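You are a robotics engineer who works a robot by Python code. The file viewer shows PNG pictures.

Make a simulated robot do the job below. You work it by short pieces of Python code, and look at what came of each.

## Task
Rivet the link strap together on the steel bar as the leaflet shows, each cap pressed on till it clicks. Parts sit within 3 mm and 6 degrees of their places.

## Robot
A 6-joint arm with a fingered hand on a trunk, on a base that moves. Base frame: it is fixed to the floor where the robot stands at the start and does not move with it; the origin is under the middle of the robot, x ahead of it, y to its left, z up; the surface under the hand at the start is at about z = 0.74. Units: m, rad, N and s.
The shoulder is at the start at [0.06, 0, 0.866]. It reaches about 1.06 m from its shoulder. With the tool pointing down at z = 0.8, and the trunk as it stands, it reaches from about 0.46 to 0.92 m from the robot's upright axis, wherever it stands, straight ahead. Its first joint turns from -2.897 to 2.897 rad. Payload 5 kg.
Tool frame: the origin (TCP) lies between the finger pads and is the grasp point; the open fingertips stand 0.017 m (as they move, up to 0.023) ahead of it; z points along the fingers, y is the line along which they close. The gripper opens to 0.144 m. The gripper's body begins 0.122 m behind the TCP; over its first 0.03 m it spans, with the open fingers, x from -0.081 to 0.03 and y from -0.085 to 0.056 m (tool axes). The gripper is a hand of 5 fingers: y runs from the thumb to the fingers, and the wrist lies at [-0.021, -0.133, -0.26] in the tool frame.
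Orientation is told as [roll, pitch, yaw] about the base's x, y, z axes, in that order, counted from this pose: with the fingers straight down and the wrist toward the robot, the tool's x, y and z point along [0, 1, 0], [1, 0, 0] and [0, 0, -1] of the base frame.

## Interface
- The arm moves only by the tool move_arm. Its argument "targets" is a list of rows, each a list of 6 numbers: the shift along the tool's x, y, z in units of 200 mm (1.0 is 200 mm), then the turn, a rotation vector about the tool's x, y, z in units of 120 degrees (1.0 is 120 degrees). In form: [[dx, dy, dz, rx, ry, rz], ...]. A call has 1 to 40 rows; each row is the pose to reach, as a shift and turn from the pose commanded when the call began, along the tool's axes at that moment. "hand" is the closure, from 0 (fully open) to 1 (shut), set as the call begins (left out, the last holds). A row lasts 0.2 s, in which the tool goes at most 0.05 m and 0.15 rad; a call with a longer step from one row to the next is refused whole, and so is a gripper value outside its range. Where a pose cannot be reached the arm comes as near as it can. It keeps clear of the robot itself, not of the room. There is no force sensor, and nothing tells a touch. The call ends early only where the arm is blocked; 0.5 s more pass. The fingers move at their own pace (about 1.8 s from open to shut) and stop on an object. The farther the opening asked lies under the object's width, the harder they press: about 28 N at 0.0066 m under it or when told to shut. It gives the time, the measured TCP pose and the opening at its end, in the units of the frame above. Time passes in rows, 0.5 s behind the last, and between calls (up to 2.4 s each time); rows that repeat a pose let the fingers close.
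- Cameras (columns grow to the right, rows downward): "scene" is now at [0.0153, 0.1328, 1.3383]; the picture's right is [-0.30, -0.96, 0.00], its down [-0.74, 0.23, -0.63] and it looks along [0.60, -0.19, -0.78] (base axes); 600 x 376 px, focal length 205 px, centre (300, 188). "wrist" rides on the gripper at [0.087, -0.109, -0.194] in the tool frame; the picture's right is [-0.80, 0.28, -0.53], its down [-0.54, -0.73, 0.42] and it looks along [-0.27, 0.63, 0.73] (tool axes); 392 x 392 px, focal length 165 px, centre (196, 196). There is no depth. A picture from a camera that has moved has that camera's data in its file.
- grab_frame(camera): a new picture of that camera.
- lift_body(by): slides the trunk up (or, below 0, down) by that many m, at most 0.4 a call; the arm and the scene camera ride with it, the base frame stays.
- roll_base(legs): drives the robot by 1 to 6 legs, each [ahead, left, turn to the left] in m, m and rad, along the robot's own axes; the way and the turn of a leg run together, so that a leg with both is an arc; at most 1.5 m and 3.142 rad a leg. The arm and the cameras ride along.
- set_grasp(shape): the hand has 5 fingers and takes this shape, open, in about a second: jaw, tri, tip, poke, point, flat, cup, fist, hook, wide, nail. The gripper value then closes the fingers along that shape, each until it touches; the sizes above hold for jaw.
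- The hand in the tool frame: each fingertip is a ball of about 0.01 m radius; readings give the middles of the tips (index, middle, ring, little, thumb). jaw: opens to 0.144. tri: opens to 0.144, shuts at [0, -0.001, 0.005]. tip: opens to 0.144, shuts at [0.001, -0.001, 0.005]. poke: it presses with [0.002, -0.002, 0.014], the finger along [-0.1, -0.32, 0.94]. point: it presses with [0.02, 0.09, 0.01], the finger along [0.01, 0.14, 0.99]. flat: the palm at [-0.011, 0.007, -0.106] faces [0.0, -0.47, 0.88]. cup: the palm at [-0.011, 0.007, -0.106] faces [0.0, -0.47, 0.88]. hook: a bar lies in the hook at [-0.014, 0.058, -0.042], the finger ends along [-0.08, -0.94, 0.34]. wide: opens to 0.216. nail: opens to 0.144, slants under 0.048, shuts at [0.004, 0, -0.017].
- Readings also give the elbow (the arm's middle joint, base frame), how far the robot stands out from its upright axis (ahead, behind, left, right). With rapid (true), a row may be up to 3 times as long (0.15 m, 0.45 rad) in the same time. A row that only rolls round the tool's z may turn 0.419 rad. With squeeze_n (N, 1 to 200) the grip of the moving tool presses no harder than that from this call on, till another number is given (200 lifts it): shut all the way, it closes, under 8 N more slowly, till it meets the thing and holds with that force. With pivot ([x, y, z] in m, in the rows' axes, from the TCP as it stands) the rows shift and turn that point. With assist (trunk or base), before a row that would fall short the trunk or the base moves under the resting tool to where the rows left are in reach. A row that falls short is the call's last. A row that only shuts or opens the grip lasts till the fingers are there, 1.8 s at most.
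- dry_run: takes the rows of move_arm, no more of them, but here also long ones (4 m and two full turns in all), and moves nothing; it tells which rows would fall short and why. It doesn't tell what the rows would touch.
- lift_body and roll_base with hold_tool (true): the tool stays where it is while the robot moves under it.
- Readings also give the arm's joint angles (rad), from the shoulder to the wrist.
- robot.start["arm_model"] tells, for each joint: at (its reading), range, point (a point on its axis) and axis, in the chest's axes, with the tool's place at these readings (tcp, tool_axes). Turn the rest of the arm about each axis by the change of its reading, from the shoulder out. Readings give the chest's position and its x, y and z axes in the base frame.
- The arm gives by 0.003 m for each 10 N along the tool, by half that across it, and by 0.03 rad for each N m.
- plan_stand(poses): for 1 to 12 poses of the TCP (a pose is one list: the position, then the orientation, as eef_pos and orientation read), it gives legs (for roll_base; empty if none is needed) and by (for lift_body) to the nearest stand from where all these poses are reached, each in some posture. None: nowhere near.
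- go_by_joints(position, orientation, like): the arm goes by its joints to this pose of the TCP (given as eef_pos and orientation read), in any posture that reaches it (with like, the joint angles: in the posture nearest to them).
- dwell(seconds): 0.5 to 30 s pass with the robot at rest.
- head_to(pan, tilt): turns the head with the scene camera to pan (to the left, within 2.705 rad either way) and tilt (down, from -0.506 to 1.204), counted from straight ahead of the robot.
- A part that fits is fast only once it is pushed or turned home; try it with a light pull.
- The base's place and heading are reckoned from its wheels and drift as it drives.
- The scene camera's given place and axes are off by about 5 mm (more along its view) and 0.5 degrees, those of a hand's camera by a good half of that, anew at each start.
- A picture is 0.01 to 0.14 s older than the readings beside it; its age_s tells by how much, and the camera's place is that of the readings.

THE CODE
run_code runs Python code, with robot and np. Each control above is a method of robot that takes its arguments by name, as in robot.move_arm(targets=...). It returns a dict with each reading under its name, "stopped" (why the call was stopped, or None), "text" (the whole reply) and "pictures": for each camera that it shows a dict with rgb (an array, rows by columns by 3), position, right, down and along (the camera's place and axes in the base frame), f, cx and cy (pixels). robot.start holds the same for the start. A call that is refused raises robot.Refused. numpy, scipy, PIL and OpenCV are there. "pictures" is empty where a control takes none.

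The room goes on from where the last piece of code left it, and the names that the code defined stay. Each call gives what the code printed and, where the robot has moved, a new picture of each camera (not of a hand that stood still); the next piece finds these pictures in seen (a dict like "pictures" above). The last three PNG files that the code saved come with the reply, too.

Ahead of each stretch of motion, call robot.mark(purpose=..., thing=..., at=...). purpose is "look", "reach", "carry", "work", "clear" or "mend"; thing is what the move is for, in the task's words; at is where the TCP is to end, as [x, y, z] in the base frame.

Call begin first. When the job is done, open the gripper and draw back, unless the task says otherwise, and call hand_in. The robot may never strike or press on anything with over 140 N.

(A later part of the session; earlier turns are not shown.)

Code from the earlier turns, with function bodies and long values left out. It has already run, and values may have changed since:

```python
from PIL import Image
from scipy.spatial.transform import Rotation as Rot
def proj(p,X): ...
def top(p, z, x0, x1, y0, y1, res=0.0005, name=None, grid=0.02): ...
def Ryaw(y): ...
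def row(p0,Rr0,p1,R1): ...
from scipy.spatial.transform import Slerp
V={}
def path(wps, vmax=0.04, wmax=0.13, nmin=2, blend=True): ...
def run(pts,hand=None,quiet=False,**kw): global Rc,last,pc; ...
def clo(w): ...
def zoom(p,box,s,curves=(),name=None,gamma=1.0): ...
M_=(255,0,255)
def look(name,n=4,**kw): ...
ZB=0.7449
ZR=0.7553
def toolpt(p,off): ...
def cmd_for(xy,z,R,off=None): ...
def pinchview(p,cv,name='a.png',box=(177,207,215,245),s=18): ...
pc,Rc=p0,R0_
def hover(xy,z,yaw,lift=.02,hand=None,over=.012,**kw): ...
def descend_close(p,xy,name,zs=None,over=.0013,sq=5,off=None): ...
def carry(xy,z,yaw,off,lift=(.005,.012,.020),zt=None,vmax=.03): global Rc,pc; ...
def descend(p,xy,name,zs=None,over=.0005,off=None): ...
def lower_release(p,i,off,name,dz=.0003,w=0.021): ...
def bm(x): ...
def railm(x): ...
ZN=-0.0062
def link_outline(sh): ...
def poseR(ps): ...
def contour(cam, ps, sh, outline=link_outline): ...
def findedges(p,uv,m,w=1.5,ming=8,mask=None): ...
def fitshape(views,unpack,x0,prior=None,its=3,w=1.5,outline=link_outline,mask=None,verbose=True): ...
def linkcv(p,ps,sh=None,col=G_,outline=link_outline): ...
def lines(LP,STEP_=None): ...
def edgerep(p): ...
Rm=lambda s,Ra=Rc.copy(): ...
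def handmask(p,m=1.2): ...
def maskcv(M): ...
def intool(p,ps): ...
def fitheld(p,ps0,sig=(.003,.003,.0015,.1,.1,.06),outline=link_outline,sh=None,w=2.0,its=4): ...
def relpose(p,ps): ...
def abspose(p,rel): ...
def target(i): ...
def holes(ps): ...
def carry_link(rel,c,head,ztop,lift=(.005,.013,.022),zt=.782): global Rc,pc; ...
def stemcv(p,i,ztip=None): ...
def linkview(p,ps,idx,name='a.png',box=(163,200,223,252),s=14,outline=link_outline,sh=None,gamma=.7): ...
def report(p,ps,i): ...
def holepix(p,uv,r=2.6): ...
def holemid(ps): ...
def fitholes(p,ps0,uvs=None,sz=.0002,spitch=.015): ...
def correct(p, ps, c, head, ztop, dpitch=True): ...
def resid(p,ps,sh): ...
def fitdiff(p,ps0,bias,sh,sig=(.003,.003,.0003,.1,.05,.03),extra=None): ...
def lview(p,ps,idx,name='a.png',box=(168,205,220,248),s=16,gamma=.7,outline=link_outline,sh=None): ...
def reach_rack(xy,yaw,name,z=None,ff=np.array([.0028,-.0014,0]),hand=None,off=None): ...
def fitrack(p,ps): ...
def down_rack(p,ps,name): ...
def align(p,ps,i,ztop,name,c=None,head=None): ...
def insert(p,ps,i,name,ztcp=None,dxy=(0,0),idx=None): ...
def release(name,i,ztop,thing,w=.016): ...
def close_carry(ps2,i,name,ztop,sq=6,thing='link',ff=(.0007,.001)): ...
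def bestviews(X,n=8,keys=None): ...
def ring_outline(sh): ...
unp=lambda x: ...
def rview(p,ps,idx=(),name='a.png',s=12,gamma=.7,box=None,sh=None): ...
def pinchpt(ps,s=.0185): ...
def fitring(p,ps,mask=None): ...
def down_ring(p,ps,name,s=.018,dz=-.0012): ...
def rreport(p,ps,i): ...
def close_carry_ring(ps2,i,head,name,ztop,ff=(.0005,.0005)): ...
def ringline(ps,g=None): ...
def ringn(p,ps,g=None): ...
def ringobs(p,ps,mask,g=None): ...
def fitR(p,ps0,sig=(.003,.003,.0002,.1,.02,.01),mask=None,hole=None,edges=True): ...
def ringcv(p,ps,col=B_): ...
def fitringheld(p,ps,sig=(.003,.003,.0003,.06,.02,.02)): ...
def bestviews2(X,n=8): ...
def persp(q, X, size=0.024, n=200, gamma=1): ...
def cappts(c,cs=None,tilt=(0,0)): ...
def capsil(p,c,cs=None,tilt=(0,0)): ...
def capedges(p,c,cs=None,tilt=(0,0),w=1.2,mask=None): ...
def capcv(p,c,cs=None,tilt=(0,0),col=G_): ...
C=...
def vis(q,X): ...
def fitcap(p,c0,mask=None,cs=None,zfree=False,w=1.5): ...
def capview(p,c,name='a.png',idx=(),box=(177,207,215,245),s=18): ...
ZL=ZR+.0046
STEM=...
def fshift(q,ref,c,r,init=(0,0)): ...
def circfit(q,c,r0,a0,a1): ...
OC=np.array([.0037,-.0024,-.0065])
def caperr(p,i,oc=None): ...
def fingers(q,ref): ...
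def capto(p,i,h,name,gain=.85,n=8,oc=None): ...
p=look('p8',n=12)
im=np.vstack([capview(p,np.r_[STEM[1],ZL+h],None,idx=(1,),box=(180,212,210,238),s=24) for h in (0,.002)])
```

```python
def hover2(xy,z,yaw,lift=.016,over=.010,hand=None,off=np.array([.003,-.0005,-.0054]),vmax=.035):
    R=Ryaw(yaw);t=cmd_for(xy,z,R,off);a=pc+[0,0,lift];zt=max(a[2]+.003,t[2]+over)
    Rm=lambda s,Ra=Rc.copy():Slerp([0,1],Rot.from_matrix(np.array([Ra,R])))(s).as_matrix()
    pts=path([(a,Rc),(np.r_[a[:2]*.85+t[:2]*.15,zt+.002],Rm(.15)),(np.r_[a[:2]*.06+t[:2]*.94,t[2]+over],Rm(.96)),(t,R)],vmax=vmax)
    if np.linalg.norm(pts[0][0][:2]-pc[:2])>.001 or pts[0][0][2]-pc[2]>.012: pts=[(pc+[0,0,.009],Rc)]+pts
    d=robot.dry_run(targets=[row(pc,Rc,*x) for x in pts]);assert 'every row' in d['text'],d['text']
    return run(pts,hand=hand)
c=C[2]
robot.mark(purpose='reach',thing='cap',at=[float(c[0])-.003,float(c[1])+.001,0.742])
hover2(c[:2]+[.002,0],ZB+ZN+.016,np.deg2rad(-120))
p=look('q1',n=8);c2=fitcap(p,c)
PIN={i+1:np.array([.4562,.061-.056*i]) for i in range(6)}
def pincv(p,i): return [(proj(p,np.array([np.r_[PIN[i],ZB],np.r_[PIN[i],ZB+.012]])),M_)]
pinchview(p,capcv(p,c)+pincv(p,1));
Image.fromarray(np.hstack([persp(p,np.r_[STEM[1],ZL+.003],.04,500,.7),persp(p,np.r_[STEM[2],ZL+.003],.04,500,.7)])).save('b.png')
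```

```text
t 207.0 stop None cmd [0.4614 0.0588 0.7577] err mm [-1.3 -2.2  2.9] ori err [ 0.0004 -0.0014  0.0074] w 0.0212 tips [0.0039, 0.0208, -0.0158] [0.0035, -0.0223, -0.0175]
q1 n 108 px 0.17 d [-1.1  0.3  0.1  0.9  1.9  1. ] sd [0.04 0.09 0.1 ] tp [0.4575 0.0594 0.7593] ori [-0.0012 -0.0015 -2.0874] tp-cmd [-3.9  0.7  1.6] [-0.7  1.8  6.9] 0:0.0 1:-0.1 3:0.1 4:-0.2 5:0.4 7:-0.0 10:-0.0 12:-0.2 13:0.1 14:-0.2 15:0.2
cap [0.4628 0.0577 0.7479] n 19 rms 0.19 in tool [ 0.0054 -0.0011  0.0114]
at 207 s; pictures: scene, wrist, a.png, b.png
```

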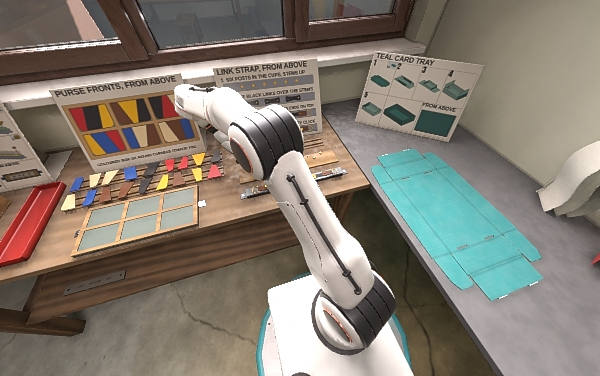

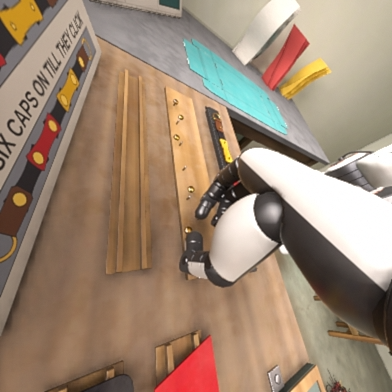

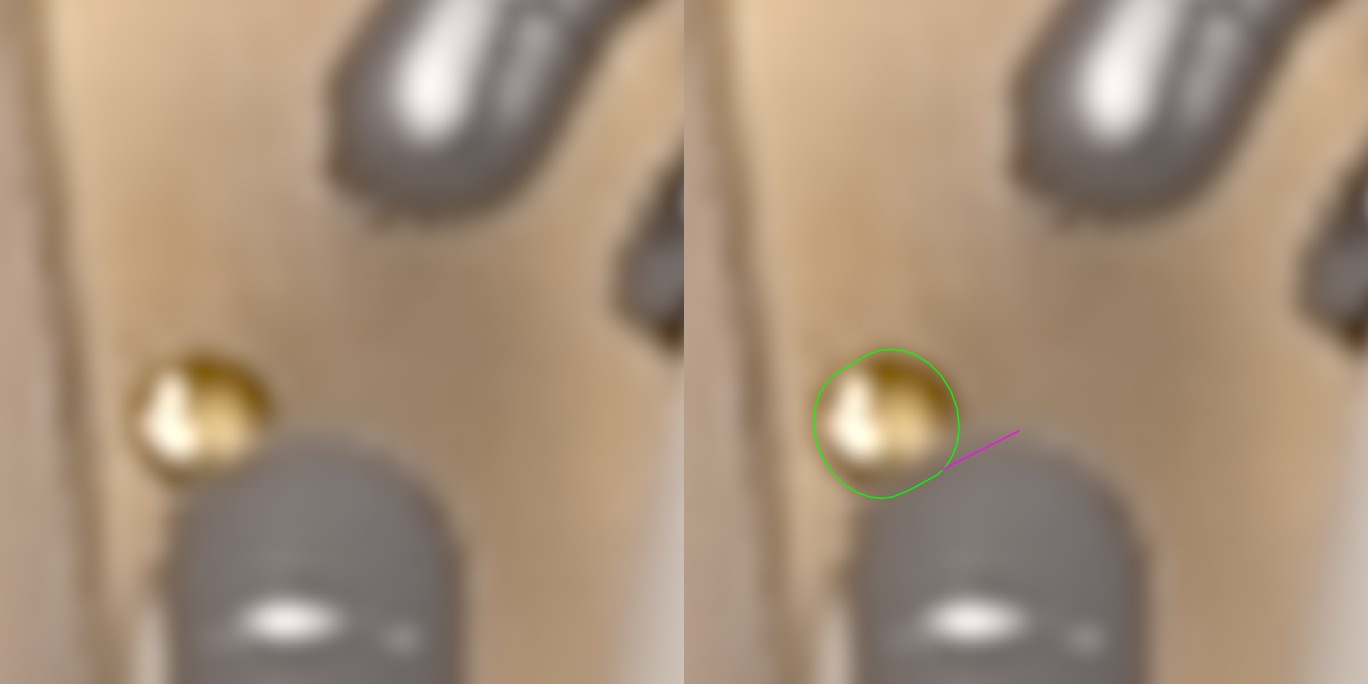

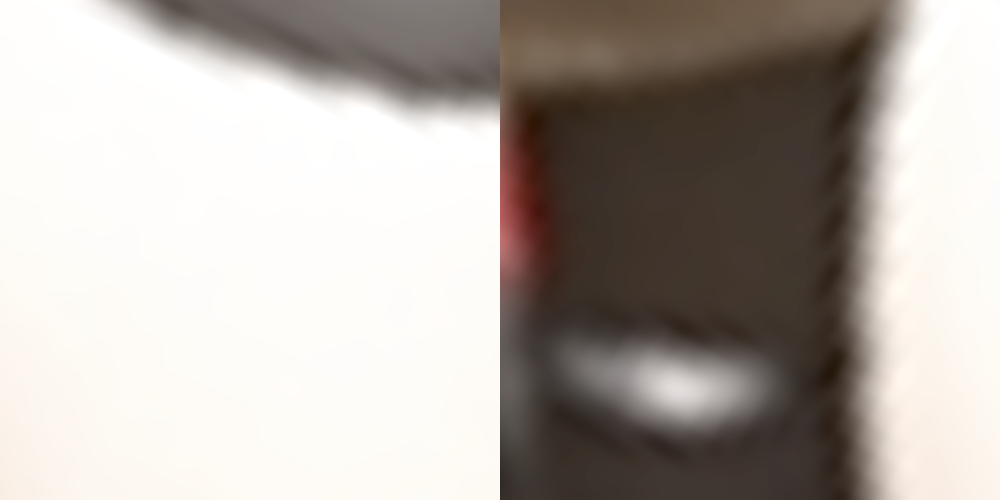

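```python
p=descend(p,c2[:2],'q2',off=np.array([.0034,-.001,-.0054]),over=.0002)
c2=fitcap(p,c2);pinchview(p,capcv(p,c2)+pincv(p,1));
```

```text
t 208.7 stop None cmd [0.4633 0.0579 0.7399] err mm [-1.  -0.7  1. ] ori err [-0.0001 -0.0022  0.0074] w 0.0208 tips [0.0044, 0.0202, -0.0162] [0.0035, -0.0223, -0.0175]
q2 n 93 px 0.17 d [-1.5  0.9  0.5 -0.5  2.9  1.2] sd [0.04 0.1  0.09] tp [0.4598 0.0591 0.7411] ori [ 0.0003 -0.0024 -2.0872] tp-cmd [-3.5  1.3  1.2] [-2.2  1.   7.2] 0:0.0 1:-0.1 3:0.1 4:-0.1 5:0.3 7:-0.1 10:-0.0 12:-0.2 13:0.1 14:-0.2 15:0.2
part in tool [ 0.0033 -0.0002 -0.0068]
cap [0.4631 0.0578 0.7479] n 13 rms 0.1 in tool [ 0.0036 -0.0004 -0.0068]
at 209 s; pictures: scene, wrist, a.png
```

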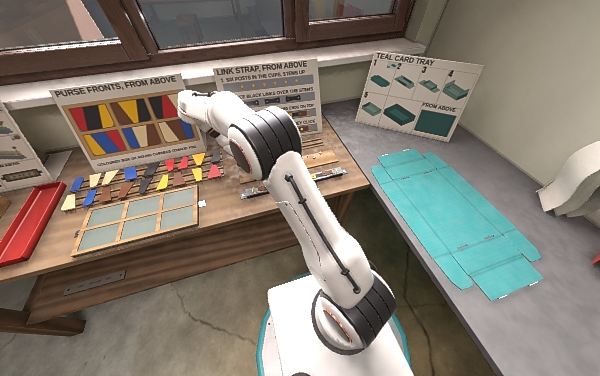

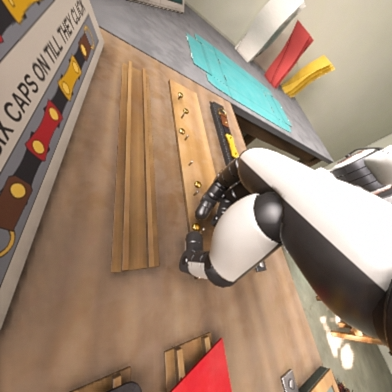

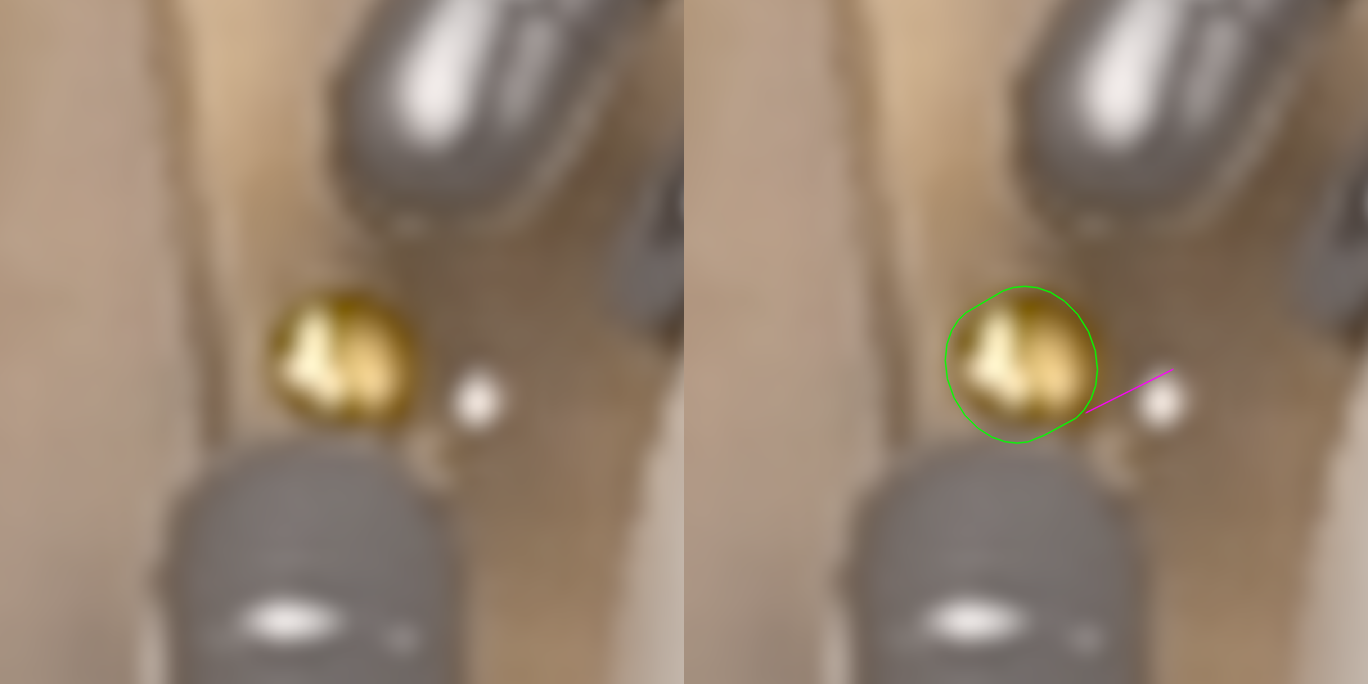

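```python
def capoff(p,x=.0037,z=-.0065):
    a,b=fingers(p,V['p4']);return np.array([x+(a[0]+b[0])/2e3,-.0024+(a[1]+b[1])/2e3,z])
def close_cap(name,c):
    r=run([(pc,Rc)]*3,hand=1,squeeze_n=5)
    p=look(name,n=10,verbose=False);oc=capoff(p,z=c[2]-p['tp'][2] if False else -(c[2]-p['tp'][2]));print('oc',oc,'w',r['width'])
    capview(p,toolpt(p,oc),box=(182,212,208,238),s=26);return p,oc,r['width']
def carry_cap(i,oc,name,ff=(.0008,.0006),lift=(.006,.014,.022)):
    robot.mark(purpose='carry',thing='cap',at=[float(STEM[i][0])+.002,float(STEM[i][1])-.004,.756])
    R=Ryaw(0);t=cmd_for(STEM[i]+ff,ZL+oc[2]+.008,R,oc)
    global pc,Rc
    pts=[(pc+[0,0,dz],Rc) for dz in lift];Rm=lambda s,Ra=Rc.copy():Slerp([0,1],Rot.from_matrix(np.array([Ra,R])))(s).as_matrix()
    p0,R0_=pc.copy(),Rc.copy();pc=pts[-1][0];zt=max(.777,pc[2]+.003)
    pts+=path([(np.r_[pc[:2]*.8+t[:2]*.2,zt],Rm(.2)),(np.r_[pc[:2]*.06+t[:2]*.94,.773],Rm(.97)),(t,R)],vmax=.03,wmax=.125);pc,Rc=p0,R0_
    d=robot.dry_run(targets=[row(pc,Rc,*x) for x in pts]);assert 'every row' in d['text'],d['text']
    run(pts);p=look(name,n=12);oc2=capoff(p,z=oc[2]);print('oc',oc2);caperr(p,i,oc2)
    capview(p,toolpt(p,oc2),'b.png',idx=(i,),box=(182,212,208,238),s=26);return p,oc2
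p,oc,w=close_cap('q3',c2)
assert .003<w<.007
oc[2]=-.0065
p,OC=carry_cap(2,oc,'q4')
Image.fromarray(np.hstack([persp(p,np.r_[STEM[1],ZL+.003],.03,450,.7),zoom(p,(150,195,180,225),15,capcv(p,np.r_[STEM[1],ZL])+stemcv(p,1,ZR+.0087),gamma=.7)])).save('c.png')
```

```text
t 210.4 stop None cmd [0.4633 0.0579 0.7399] err mm [-1.5 -0.4  0.9] ori err [ 0.0004 -0.0014  0.0074] w 0.0052 tips [0.0045, 0.0118, -0.0155] [0.0031, -0.015, -0.018]
index mm [2.72 1.92] thumb mm [-5.48  1.84]
oc [ 0.0023 -0.0005 -0.0068] w 0.0052
t 215.3 stop None cmd [ 0.3421 -0.0134  0.7628] err mm [-1.  -1.7  1.2] ori err [ 0.004 -0.005  0.005] w 0.0042 tips [0.0059, 0.0113, -0.0162] [0.0031, -0.015, -0.018]
q4 n 435 px 0.07 d [ 0.7  0.  -0.1 -2.3  0.6 -0.4] sd [0.07 0.06 0.11] tp [ 0.3412 -0.0147  0.7636] ori [ 0.0032 -0.0029  0.0045] tp-cmd [-1.  -1.3  0.8] [ 3.2 -2.9  4.5] 0:0.2 1:-0.2 2:0.1 4:0.3 5:-0.0 6:0.1 7:0.2 8:-0.0 9:-0.2 10:-0.2 11:0.0 12:0.1 14:0.2
index mm [-0.3  -0.19] thumb mm [0.02 0.06]
oc [ 0.0036 -0.0025 -0.0065]
cap-stem mm [-2.14  0.54  8.83]
at 215 s; pictures: scene, wrist, a.png, b.png, c.png
```

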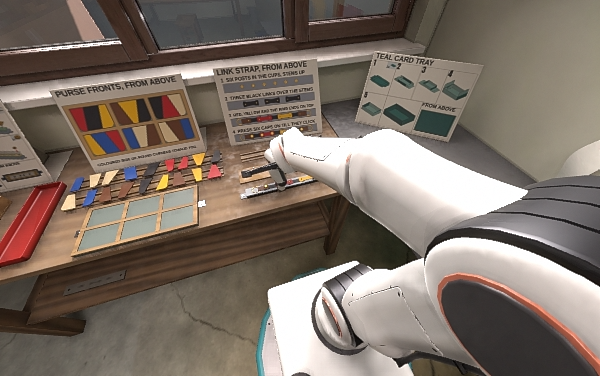

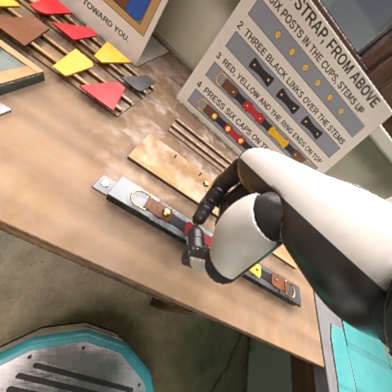

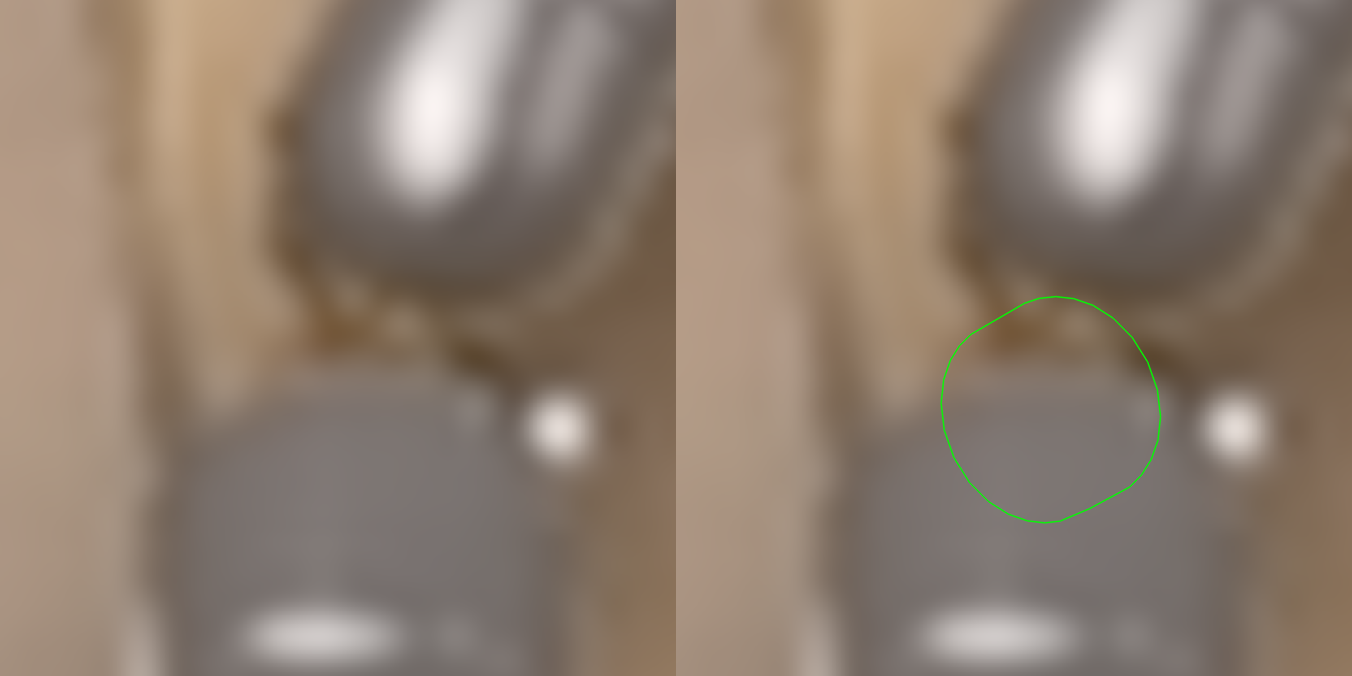

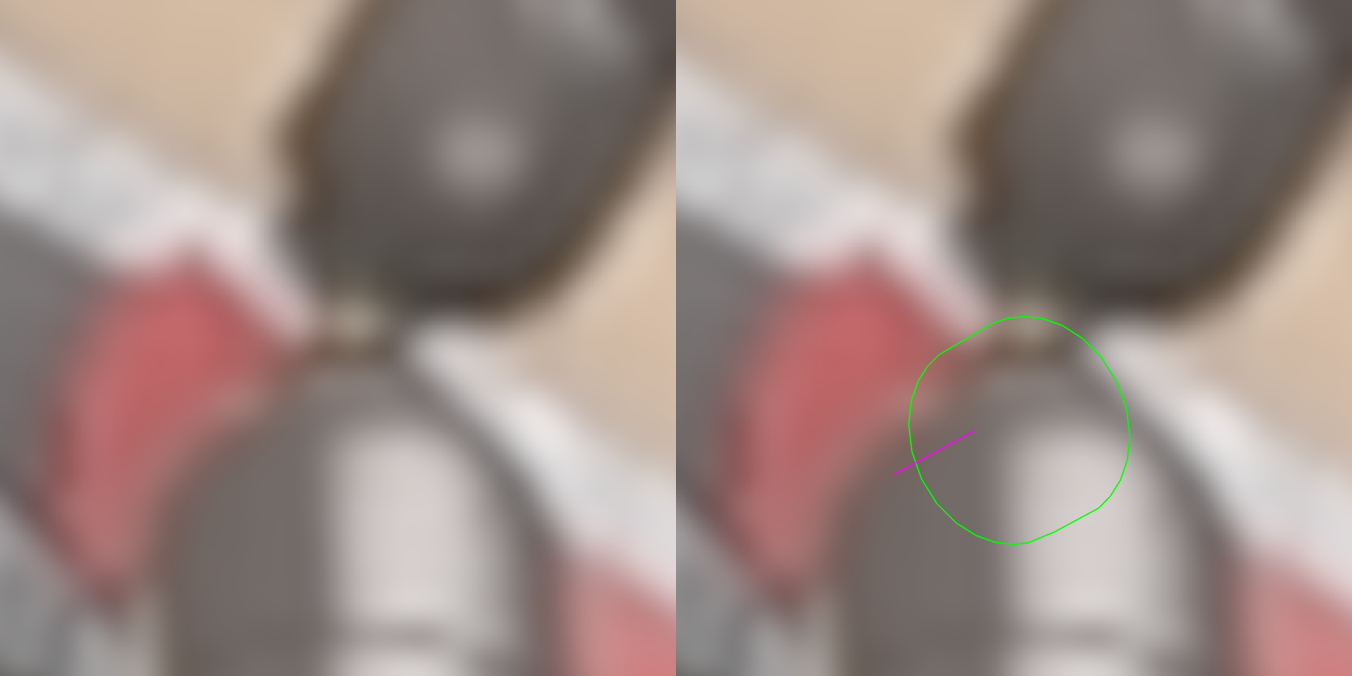

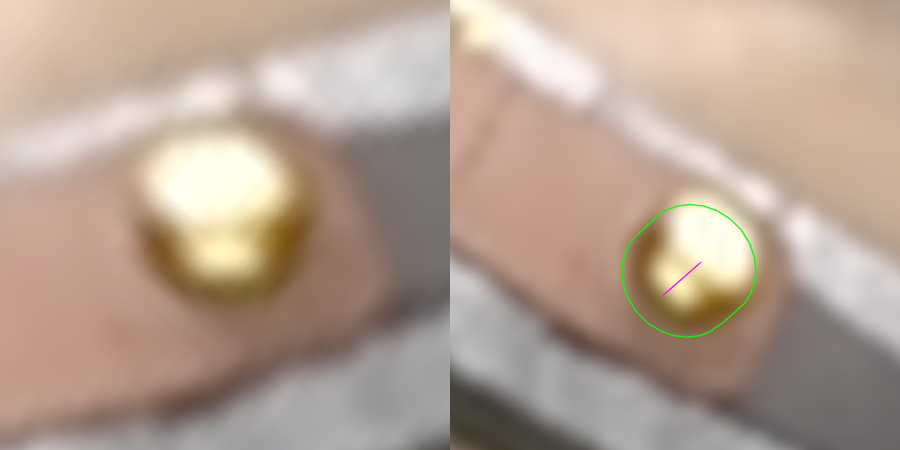

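```python
p=capto(p,2,.0055,'q5');fingers(p,V['q4']);capview(p,toolpt(p,OC),idx=(2,),box=(182,212,208,238),s=26);
```

```text
t 216.7 stop None cmd [ 0.3439 -0.0139  0.7594] err mm [-0.7 -0.7  1.1] ori err [ 0.004 -0.003  0.003] w 0.0042 tips [0.0059, 0.0113, -0.0162] [0.0031, -0.015, -0.018]
q5 n 434 px 0.06 d [-2.2  0.5 -0.2  1.   2.8 -1.3] sd [0.07 0.06 0.1 ] tp [ 0.343  -0.0143  0.7601] ori [ 0.0042 -0.0022  0.0034] tp-cmd [-1.  -0.4  0.7] [ 4.2 -2.2  3.4] 0:0.1 1:-0.2 2:0.0 4:0.3 5:-0.1 6:-0.0 7:-0.0 8:0.0 9:-0.1 10:-0.1 11:-0.0 12:0.1 14:0.2
cap-stem mm [-0.33  0.96  5.39]
index mm [ 0.77 -0.14] thumb mm [ 0.03 -0.09]
at 217 s; pictures: scene, wrist, a.png
```

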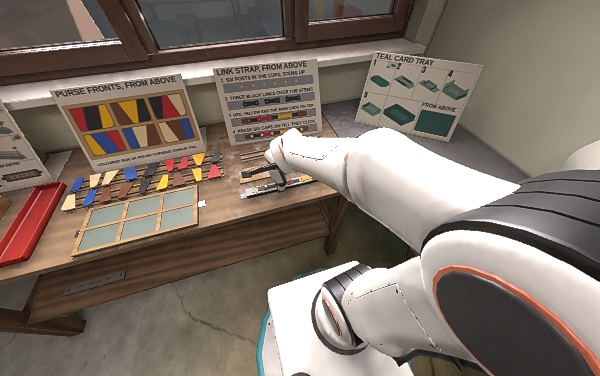

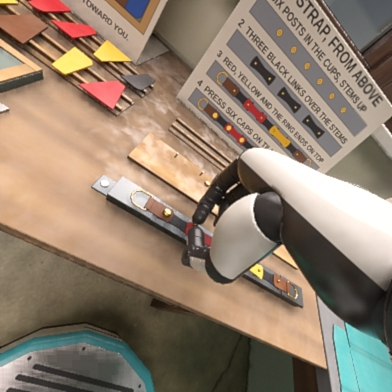

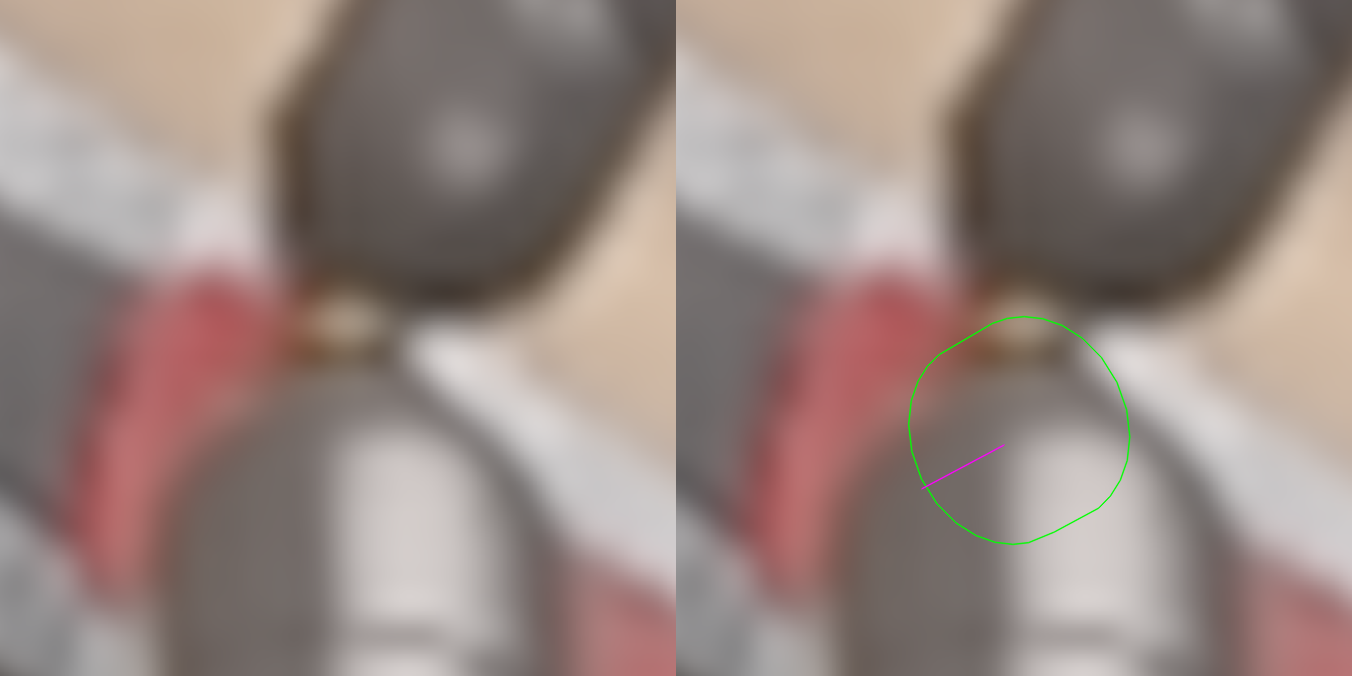

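```python
OC=capoff(p);print(OC)
p=capto(p,2,.0027,'q6',gain=.75);fingers(p,V['q5']);capview(p,toolpt(p,OC),idx=(2,),box=(182,212,208,238),s=26);
```

```text
index mm [ 0.53 -0.35] thumb mm [ 0.04 -0.02]
[ 0.004  -0.0026 -0.0065]
t 217.3 stop None cmd [ 0.3443 -0.0149  0.7567] err mm [-2.1 -0.9  0.2] ori err [ 0.004 -0.003  0.003] w 0.0042 tips [0.0059, 0.0113, -0.0162] [0.0031, -0.015, -0.018]
q6 n 440 px 0.07 d [-0.5  0.7  0.2  1.9 -0.8 -2.3] sd [0.06 0.06 0.1 ] tp [ 0.3438 -0.0152  0.7568] ori [ 0.0049 -0.0008  0.0033] tp-cmd [-0.5 -0.3  0.1] [ 4.9 -0.8  3.3] 0:0.1 1:-0.2 2:0.1 4:0.3 5:0.0 6:0.0 7:0.1 8:-0.0 9:-0.2 10:-0.1 11:-0.0 12:0.1 14:0.2
cap-stem mm [0.4  0.4  2.11]
index mm [ 0.02 -0.03] thumb mm [-0.04 -0.01]
at 217 s; pictures: scene, wrist, a.png
```

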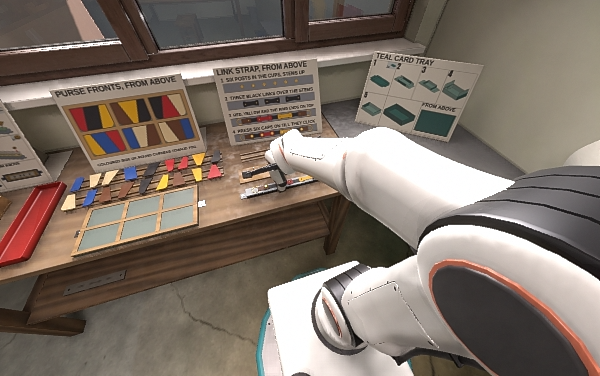

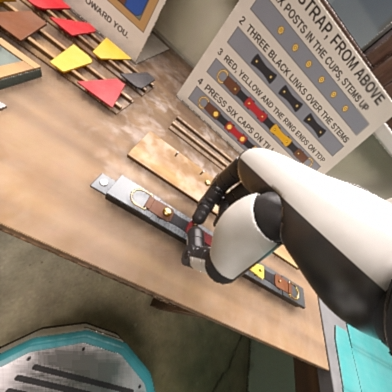

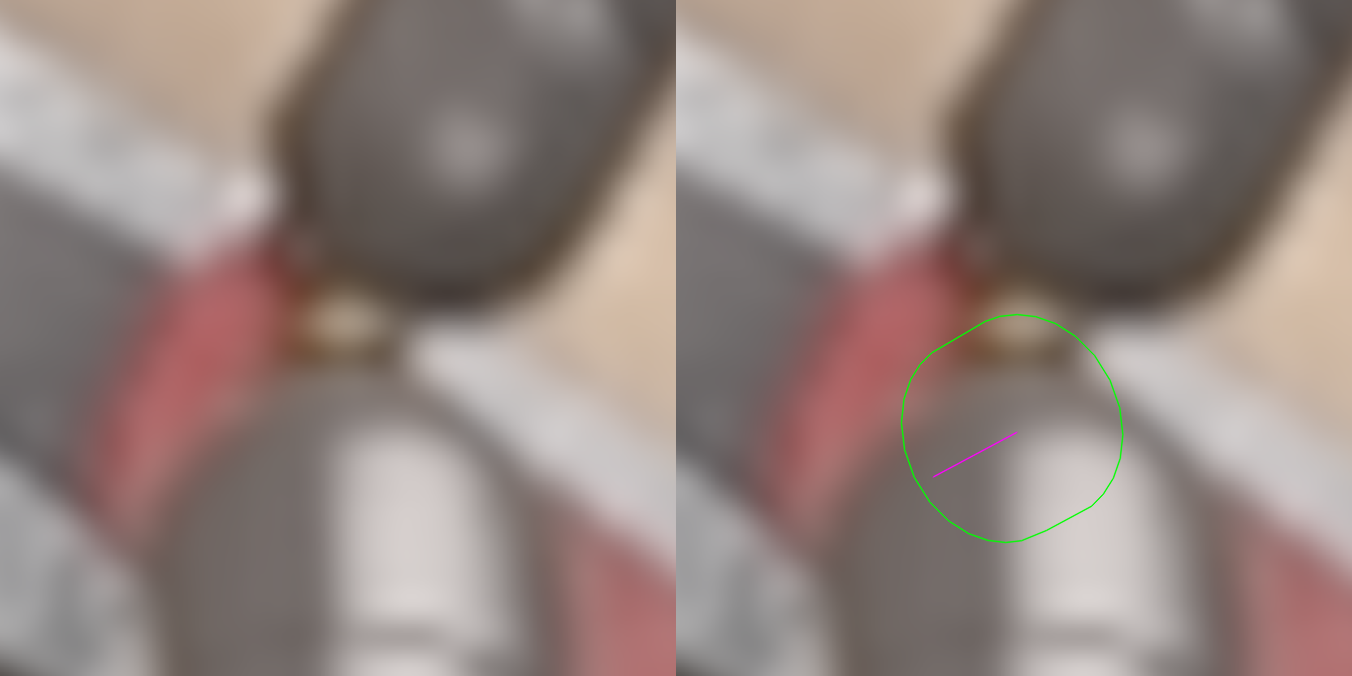

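```python
def seat_release(i,name,dz=-.0013,dxy=(0,0)):
    run([(pc+np.r_[dxy,dz],Rc)]);q=look(name+'7',n=6,verbose=False);caperr(q,i);fingers(q,V[name+'6'])
    robot.mark(purpose='clear',thing='cap',at=[float(v) for v in pc+[0,0,.016]])
    run([(pc,Rc)],hand=clo(.021))
    p=look(name+'8',n=10,verbose=False)
    im=np.vstack([capview(q,toolpt(q,OC),None,idx=(i,),box=(180,212,210,238),s=24),capview(p,np.r_[STEM[i],ZL+.002],None,idx=(i,),box=(180,212,210,238),s=24)]);Image.fromarray(im).save('a.png');return p
p=seat_release(2,'q',-.0012,(-.0002,-.0002))
```

```text
t 217.8 stop None cmd [ 0.3441 -0.0151  0.7555] err mm [ 0.1 -1.3  1.5] ori err [ 0.004 -0.003  0.003] w 0.0043 tips [0.0059, 0.0113, -0.0162] [0.0031, -0.015, -0.018]
cap-stem mm [ 0.52 -0.07  0.75]
index mm [-0.04  0.02] thumb mm [0.05 0.01]
t 219.3 stop None cmd [ 0.3441 -0.0151  0.7555] err mm [ 0.  -1.4  1.5] ori err [ 0.004 -0.003  0.003] w 0.0221 tips [0.003, 0.0215, -0.0151] [0.0032, -0.022, -0.0168]
at 219 s; pictures: scene, wrist, a.png
```

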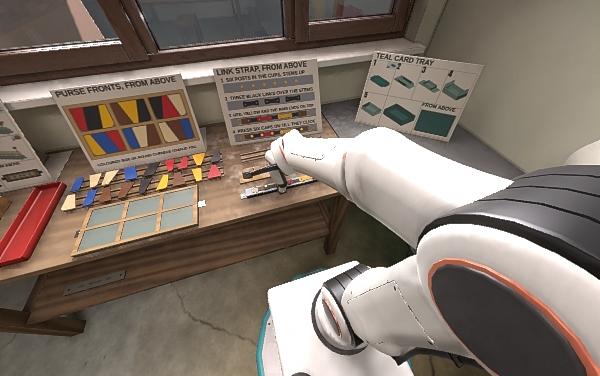

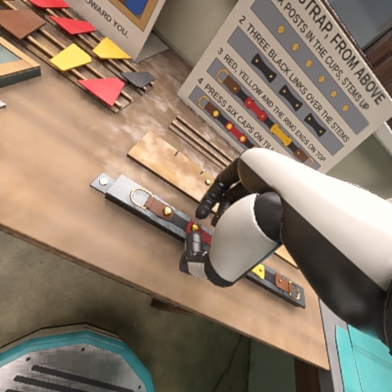

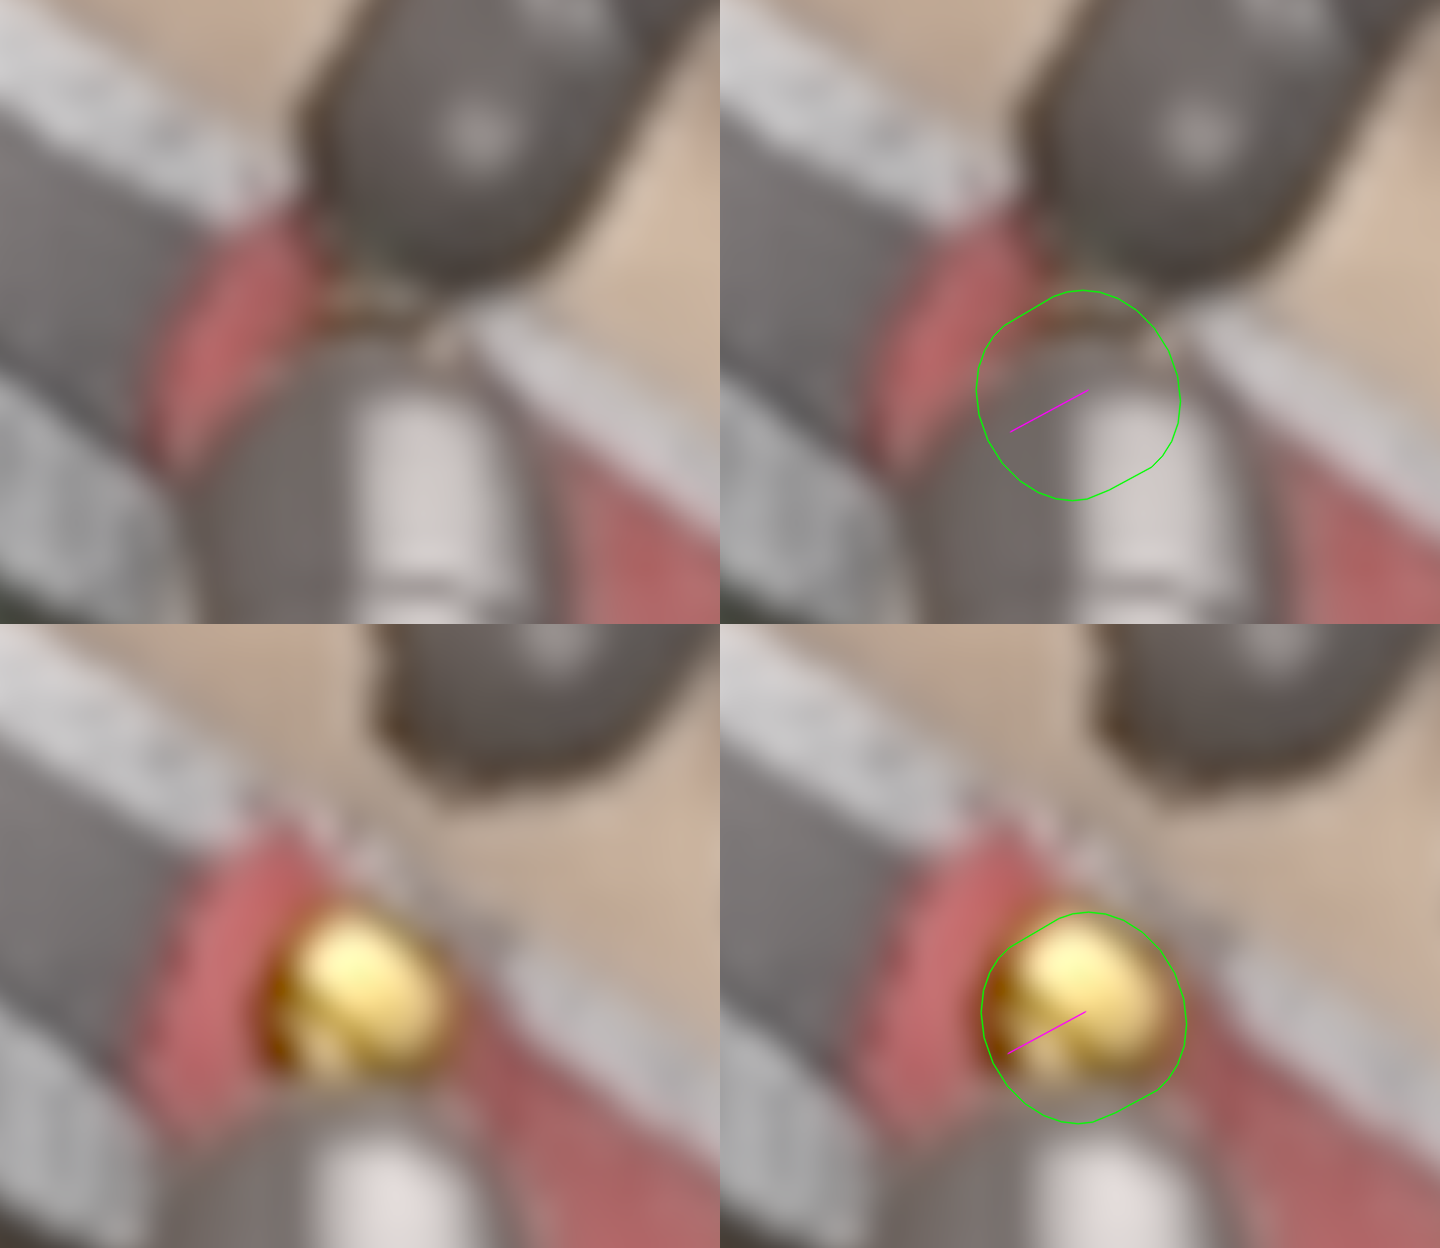

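```python
def reach_cap(j,name,yaw=0.,ff=(0,.001),zs=None):
    c=C[j];robot.mark(purpose='reach',thing='cap',at=[float(c[0])+.001,float(c[1])-.003,float(c[2]+ZN)])
    hover2(c[:2]+ff,c[2]+ZN+.0125,yaw,over=.011)
    p=look(name+'1',n=8);cf=fitcap(p,c);im=capview(p,c,None,s=14)
    if np.hypot(*(cf-c)[:2])>.0028: Image.fromarray(im).save('a.png');raise Exception('cap moved')
    cm=c[:2]*.6+cf[:2]*.4
    p=descend(p,cm,name+'2',zs=c[2],off=np.array([.0032,-.001,-.0054]),over=.0005)
    cf=fitcap(p,np.r_[cm,c[2]]);Image.fromarray(np.vstack([im,capview(p,np.r_[cm,c[2]],None,s=14)])).save('a.png')
    return p,np.r_[cm,c[2]]
p,c3=reach_cap(3,'r')
Image.fromarray(np.vstack([top(V[k],ZL,.322,.360,-.22,.05,.00015,None,.01) for k in ['r1','r2']])).save('b.png');print(p['position'])
```

```text
t 221.3 stop None cmd [ 0.4468 -0.0151  0.7542] err mm [-1.7 -1.4 -0.2] ori err [ 0.005 -0.001  0.003] w 0.0221 tips [0.003, 0.0215, -0.0151] [0.0032, -0.022, -0.0168]
r1 n 344 px 0.08 d [ 0.8  1.   1.3 -0.8 -0.2  0. ] sd [0.02 0.03 0.04] tp [ 0.4465 -0.0154  0.7538] ori [0.0053 0.0002 0.0039] tp-cmd [-0.4 -0.3 -0.4] [5.3 0.3 3.9] 0:-0.1 1:-0.0 2:0.1 3:0.1 4:-0.1 5:0.2 6:0.1 7:0.0 8:-0.3 9:1.0 11:0.2 12:-0.0 13:0.1 14:0.1 15:-0.1
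cap [ 0.4476 -0.0129  0.7479] n 12 rms 0.2 in tool [0.0025 0.0012 0.0059]
t 222.6 stop None cmd [ 0.4483 -0.0159  0.7416] err mm [-0.9 -0.3  1.3] ori err [ 0.005 -0.002  0.003] w 0.0224 tips [0.0035, 0.0208, -0.0158] [0.0032, -0.022, -0.0168]
r2 n 343 px 0.08 d [-0.8  0.5 -0.   0.4 -0.2  0.2] sd [0.02 0.02 0.04] tp [ 0.4489 -0.0158  0.7411] ori [ 0.0051 -0.0019  0.0037] tp-cmd [ 0.6  0.1 -0.5] [ 5.1 -1.9  3.7] 0:-0.0 1:0.0 2:0.2 3:0.0 4:-0.1 5:0.2 6:0.1 7:0.1 8:-0.2 9:1.0 11:0.2 12:-0.0 13:0.0 14:-0.0 15:-0.1
part in tool [ 0.0028 -0.002  -0.0068]
cap [ 0.4472 -0.0131  0.7479] n 9 rms 0.14 in tool [ 0.0027 -0.0016 -0.0068]
[0.3356 0.0714 0.9373]
at 223 s; pictures: scene, wrist, a.png, b.png
```

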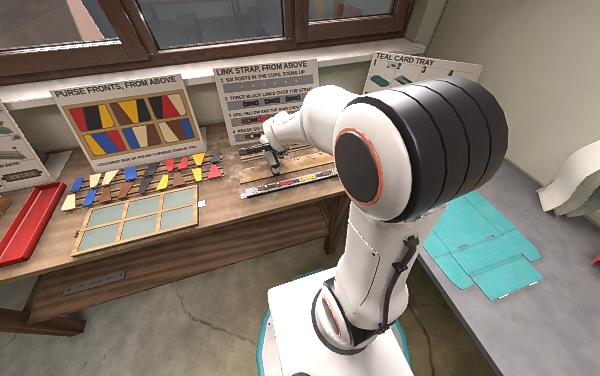

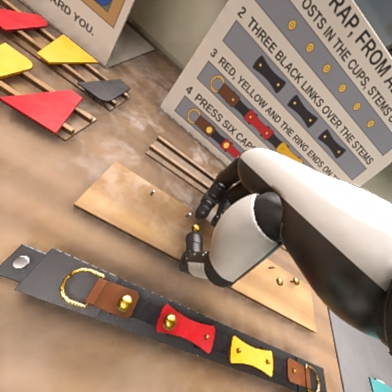

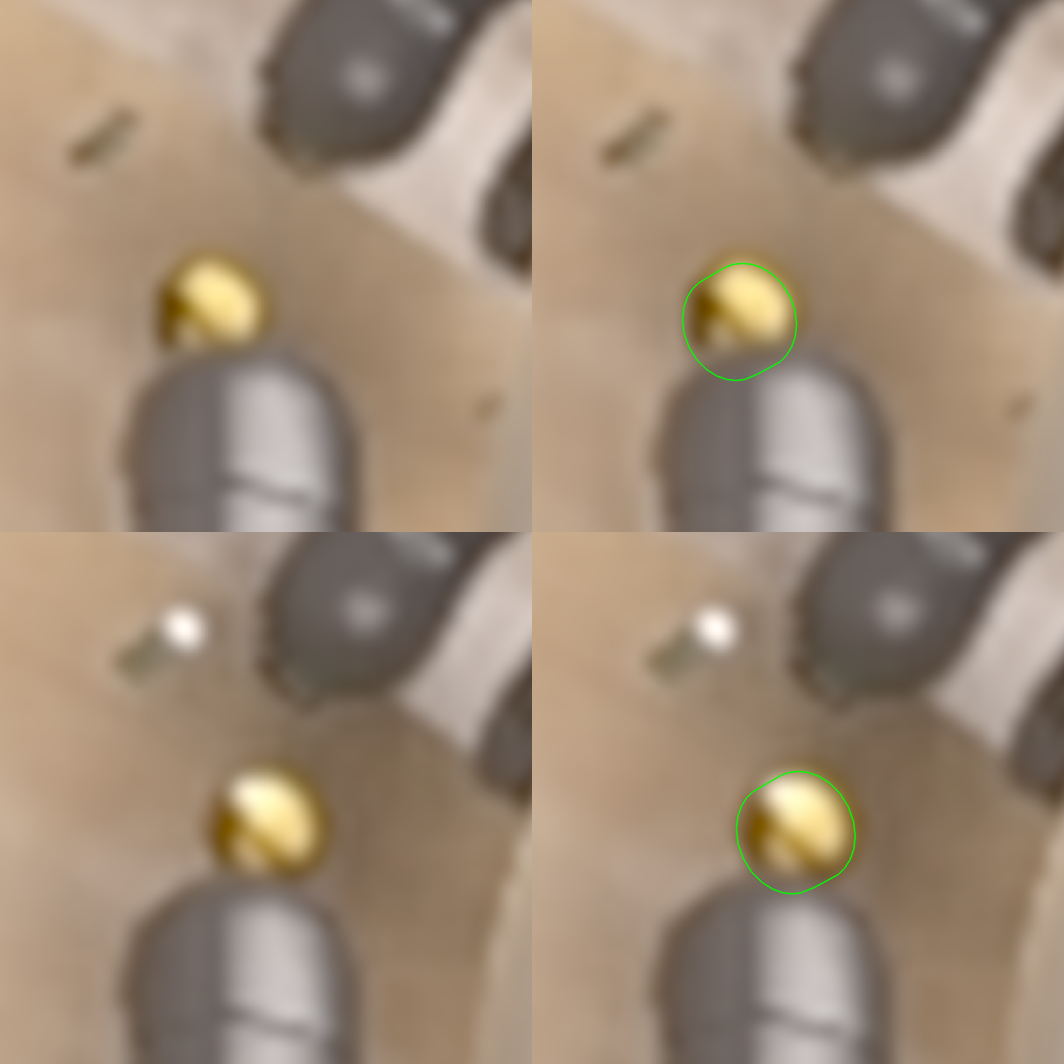

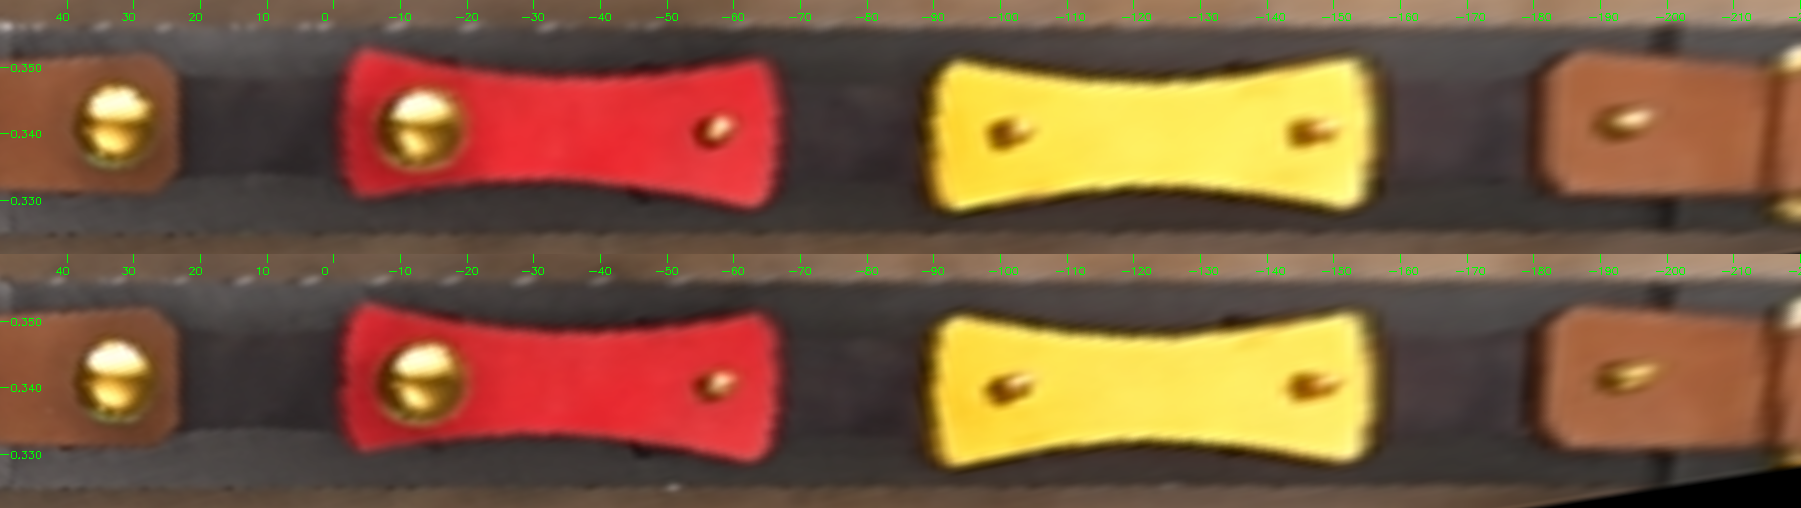

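```python
STEM[3]=np.array([.3404,-.0565]);STEM[4]=np.array([.3402,-.1012]);STEM[5]=np.array([.3403,-.1462]);STEM[6]=np.array([.3418,-.1916])
p,oc,w=close_cap('r3',c3)
assert .003<w<.007
oc=np.array([.0037,-.0024,-.0065])
p,OC=carry_cap(3,oc,'r4',ff=(.001,.0006))
```

```text
t 224.7 stop None cmd [ 0.4483 -0.0159  0.7416] err mm [-1.4 -0.4  1.4] ori err [ 0.005 -0.002  0.003] w 0.0051 tips [0.0053, 0.0121, -0.0158] [0.004, -0.0151, -0.0183]
index mm [0.16 0.05] thumb mm [ 0.22 -0.08]
oc [ 0.0039 -0.0024 -0.0066] w 0.0051
t 227.0 stop None cmd [ 0.3438 -0.0596  0.7628] err mm [ 0.  -1.3 -0.6] ori err [ 0.001 -0.003  0.004] w 0.0027 tips [0.0049, 0.0115, -0.0147] [0.0027, -0.0151, -0.017]
r4 n 443 px 0.06 d [ 0.  -0.  -0.7  0.1 -1.6 -0.2] sd [0.05 0.06 0.09] tp [ 0.3434 -0.06    0.7617] ori [ 0.0013 -0.0016  0.0024] tp-cmd [-0.4 -0.4 -1.1] [ 1.3 -1.6  2.4] 0:0.1 1:-0.1 2:-0.0 4:0.3 5:-0.1 6:-0.0 7:0.1 8:-0.1 9:-0.1 10:-0.1 11:0.0 12:0.1 14:0.2
index mm [ 0.08 -0.29] thumb mm [-0.51  0.14]
oc [ 0.0035 -0.0025 -0.0065]
cap-stem mm [ 0.55 -0.06  6.92]
at 227 s; pictures: scene, wrist, a.png, b.png
```

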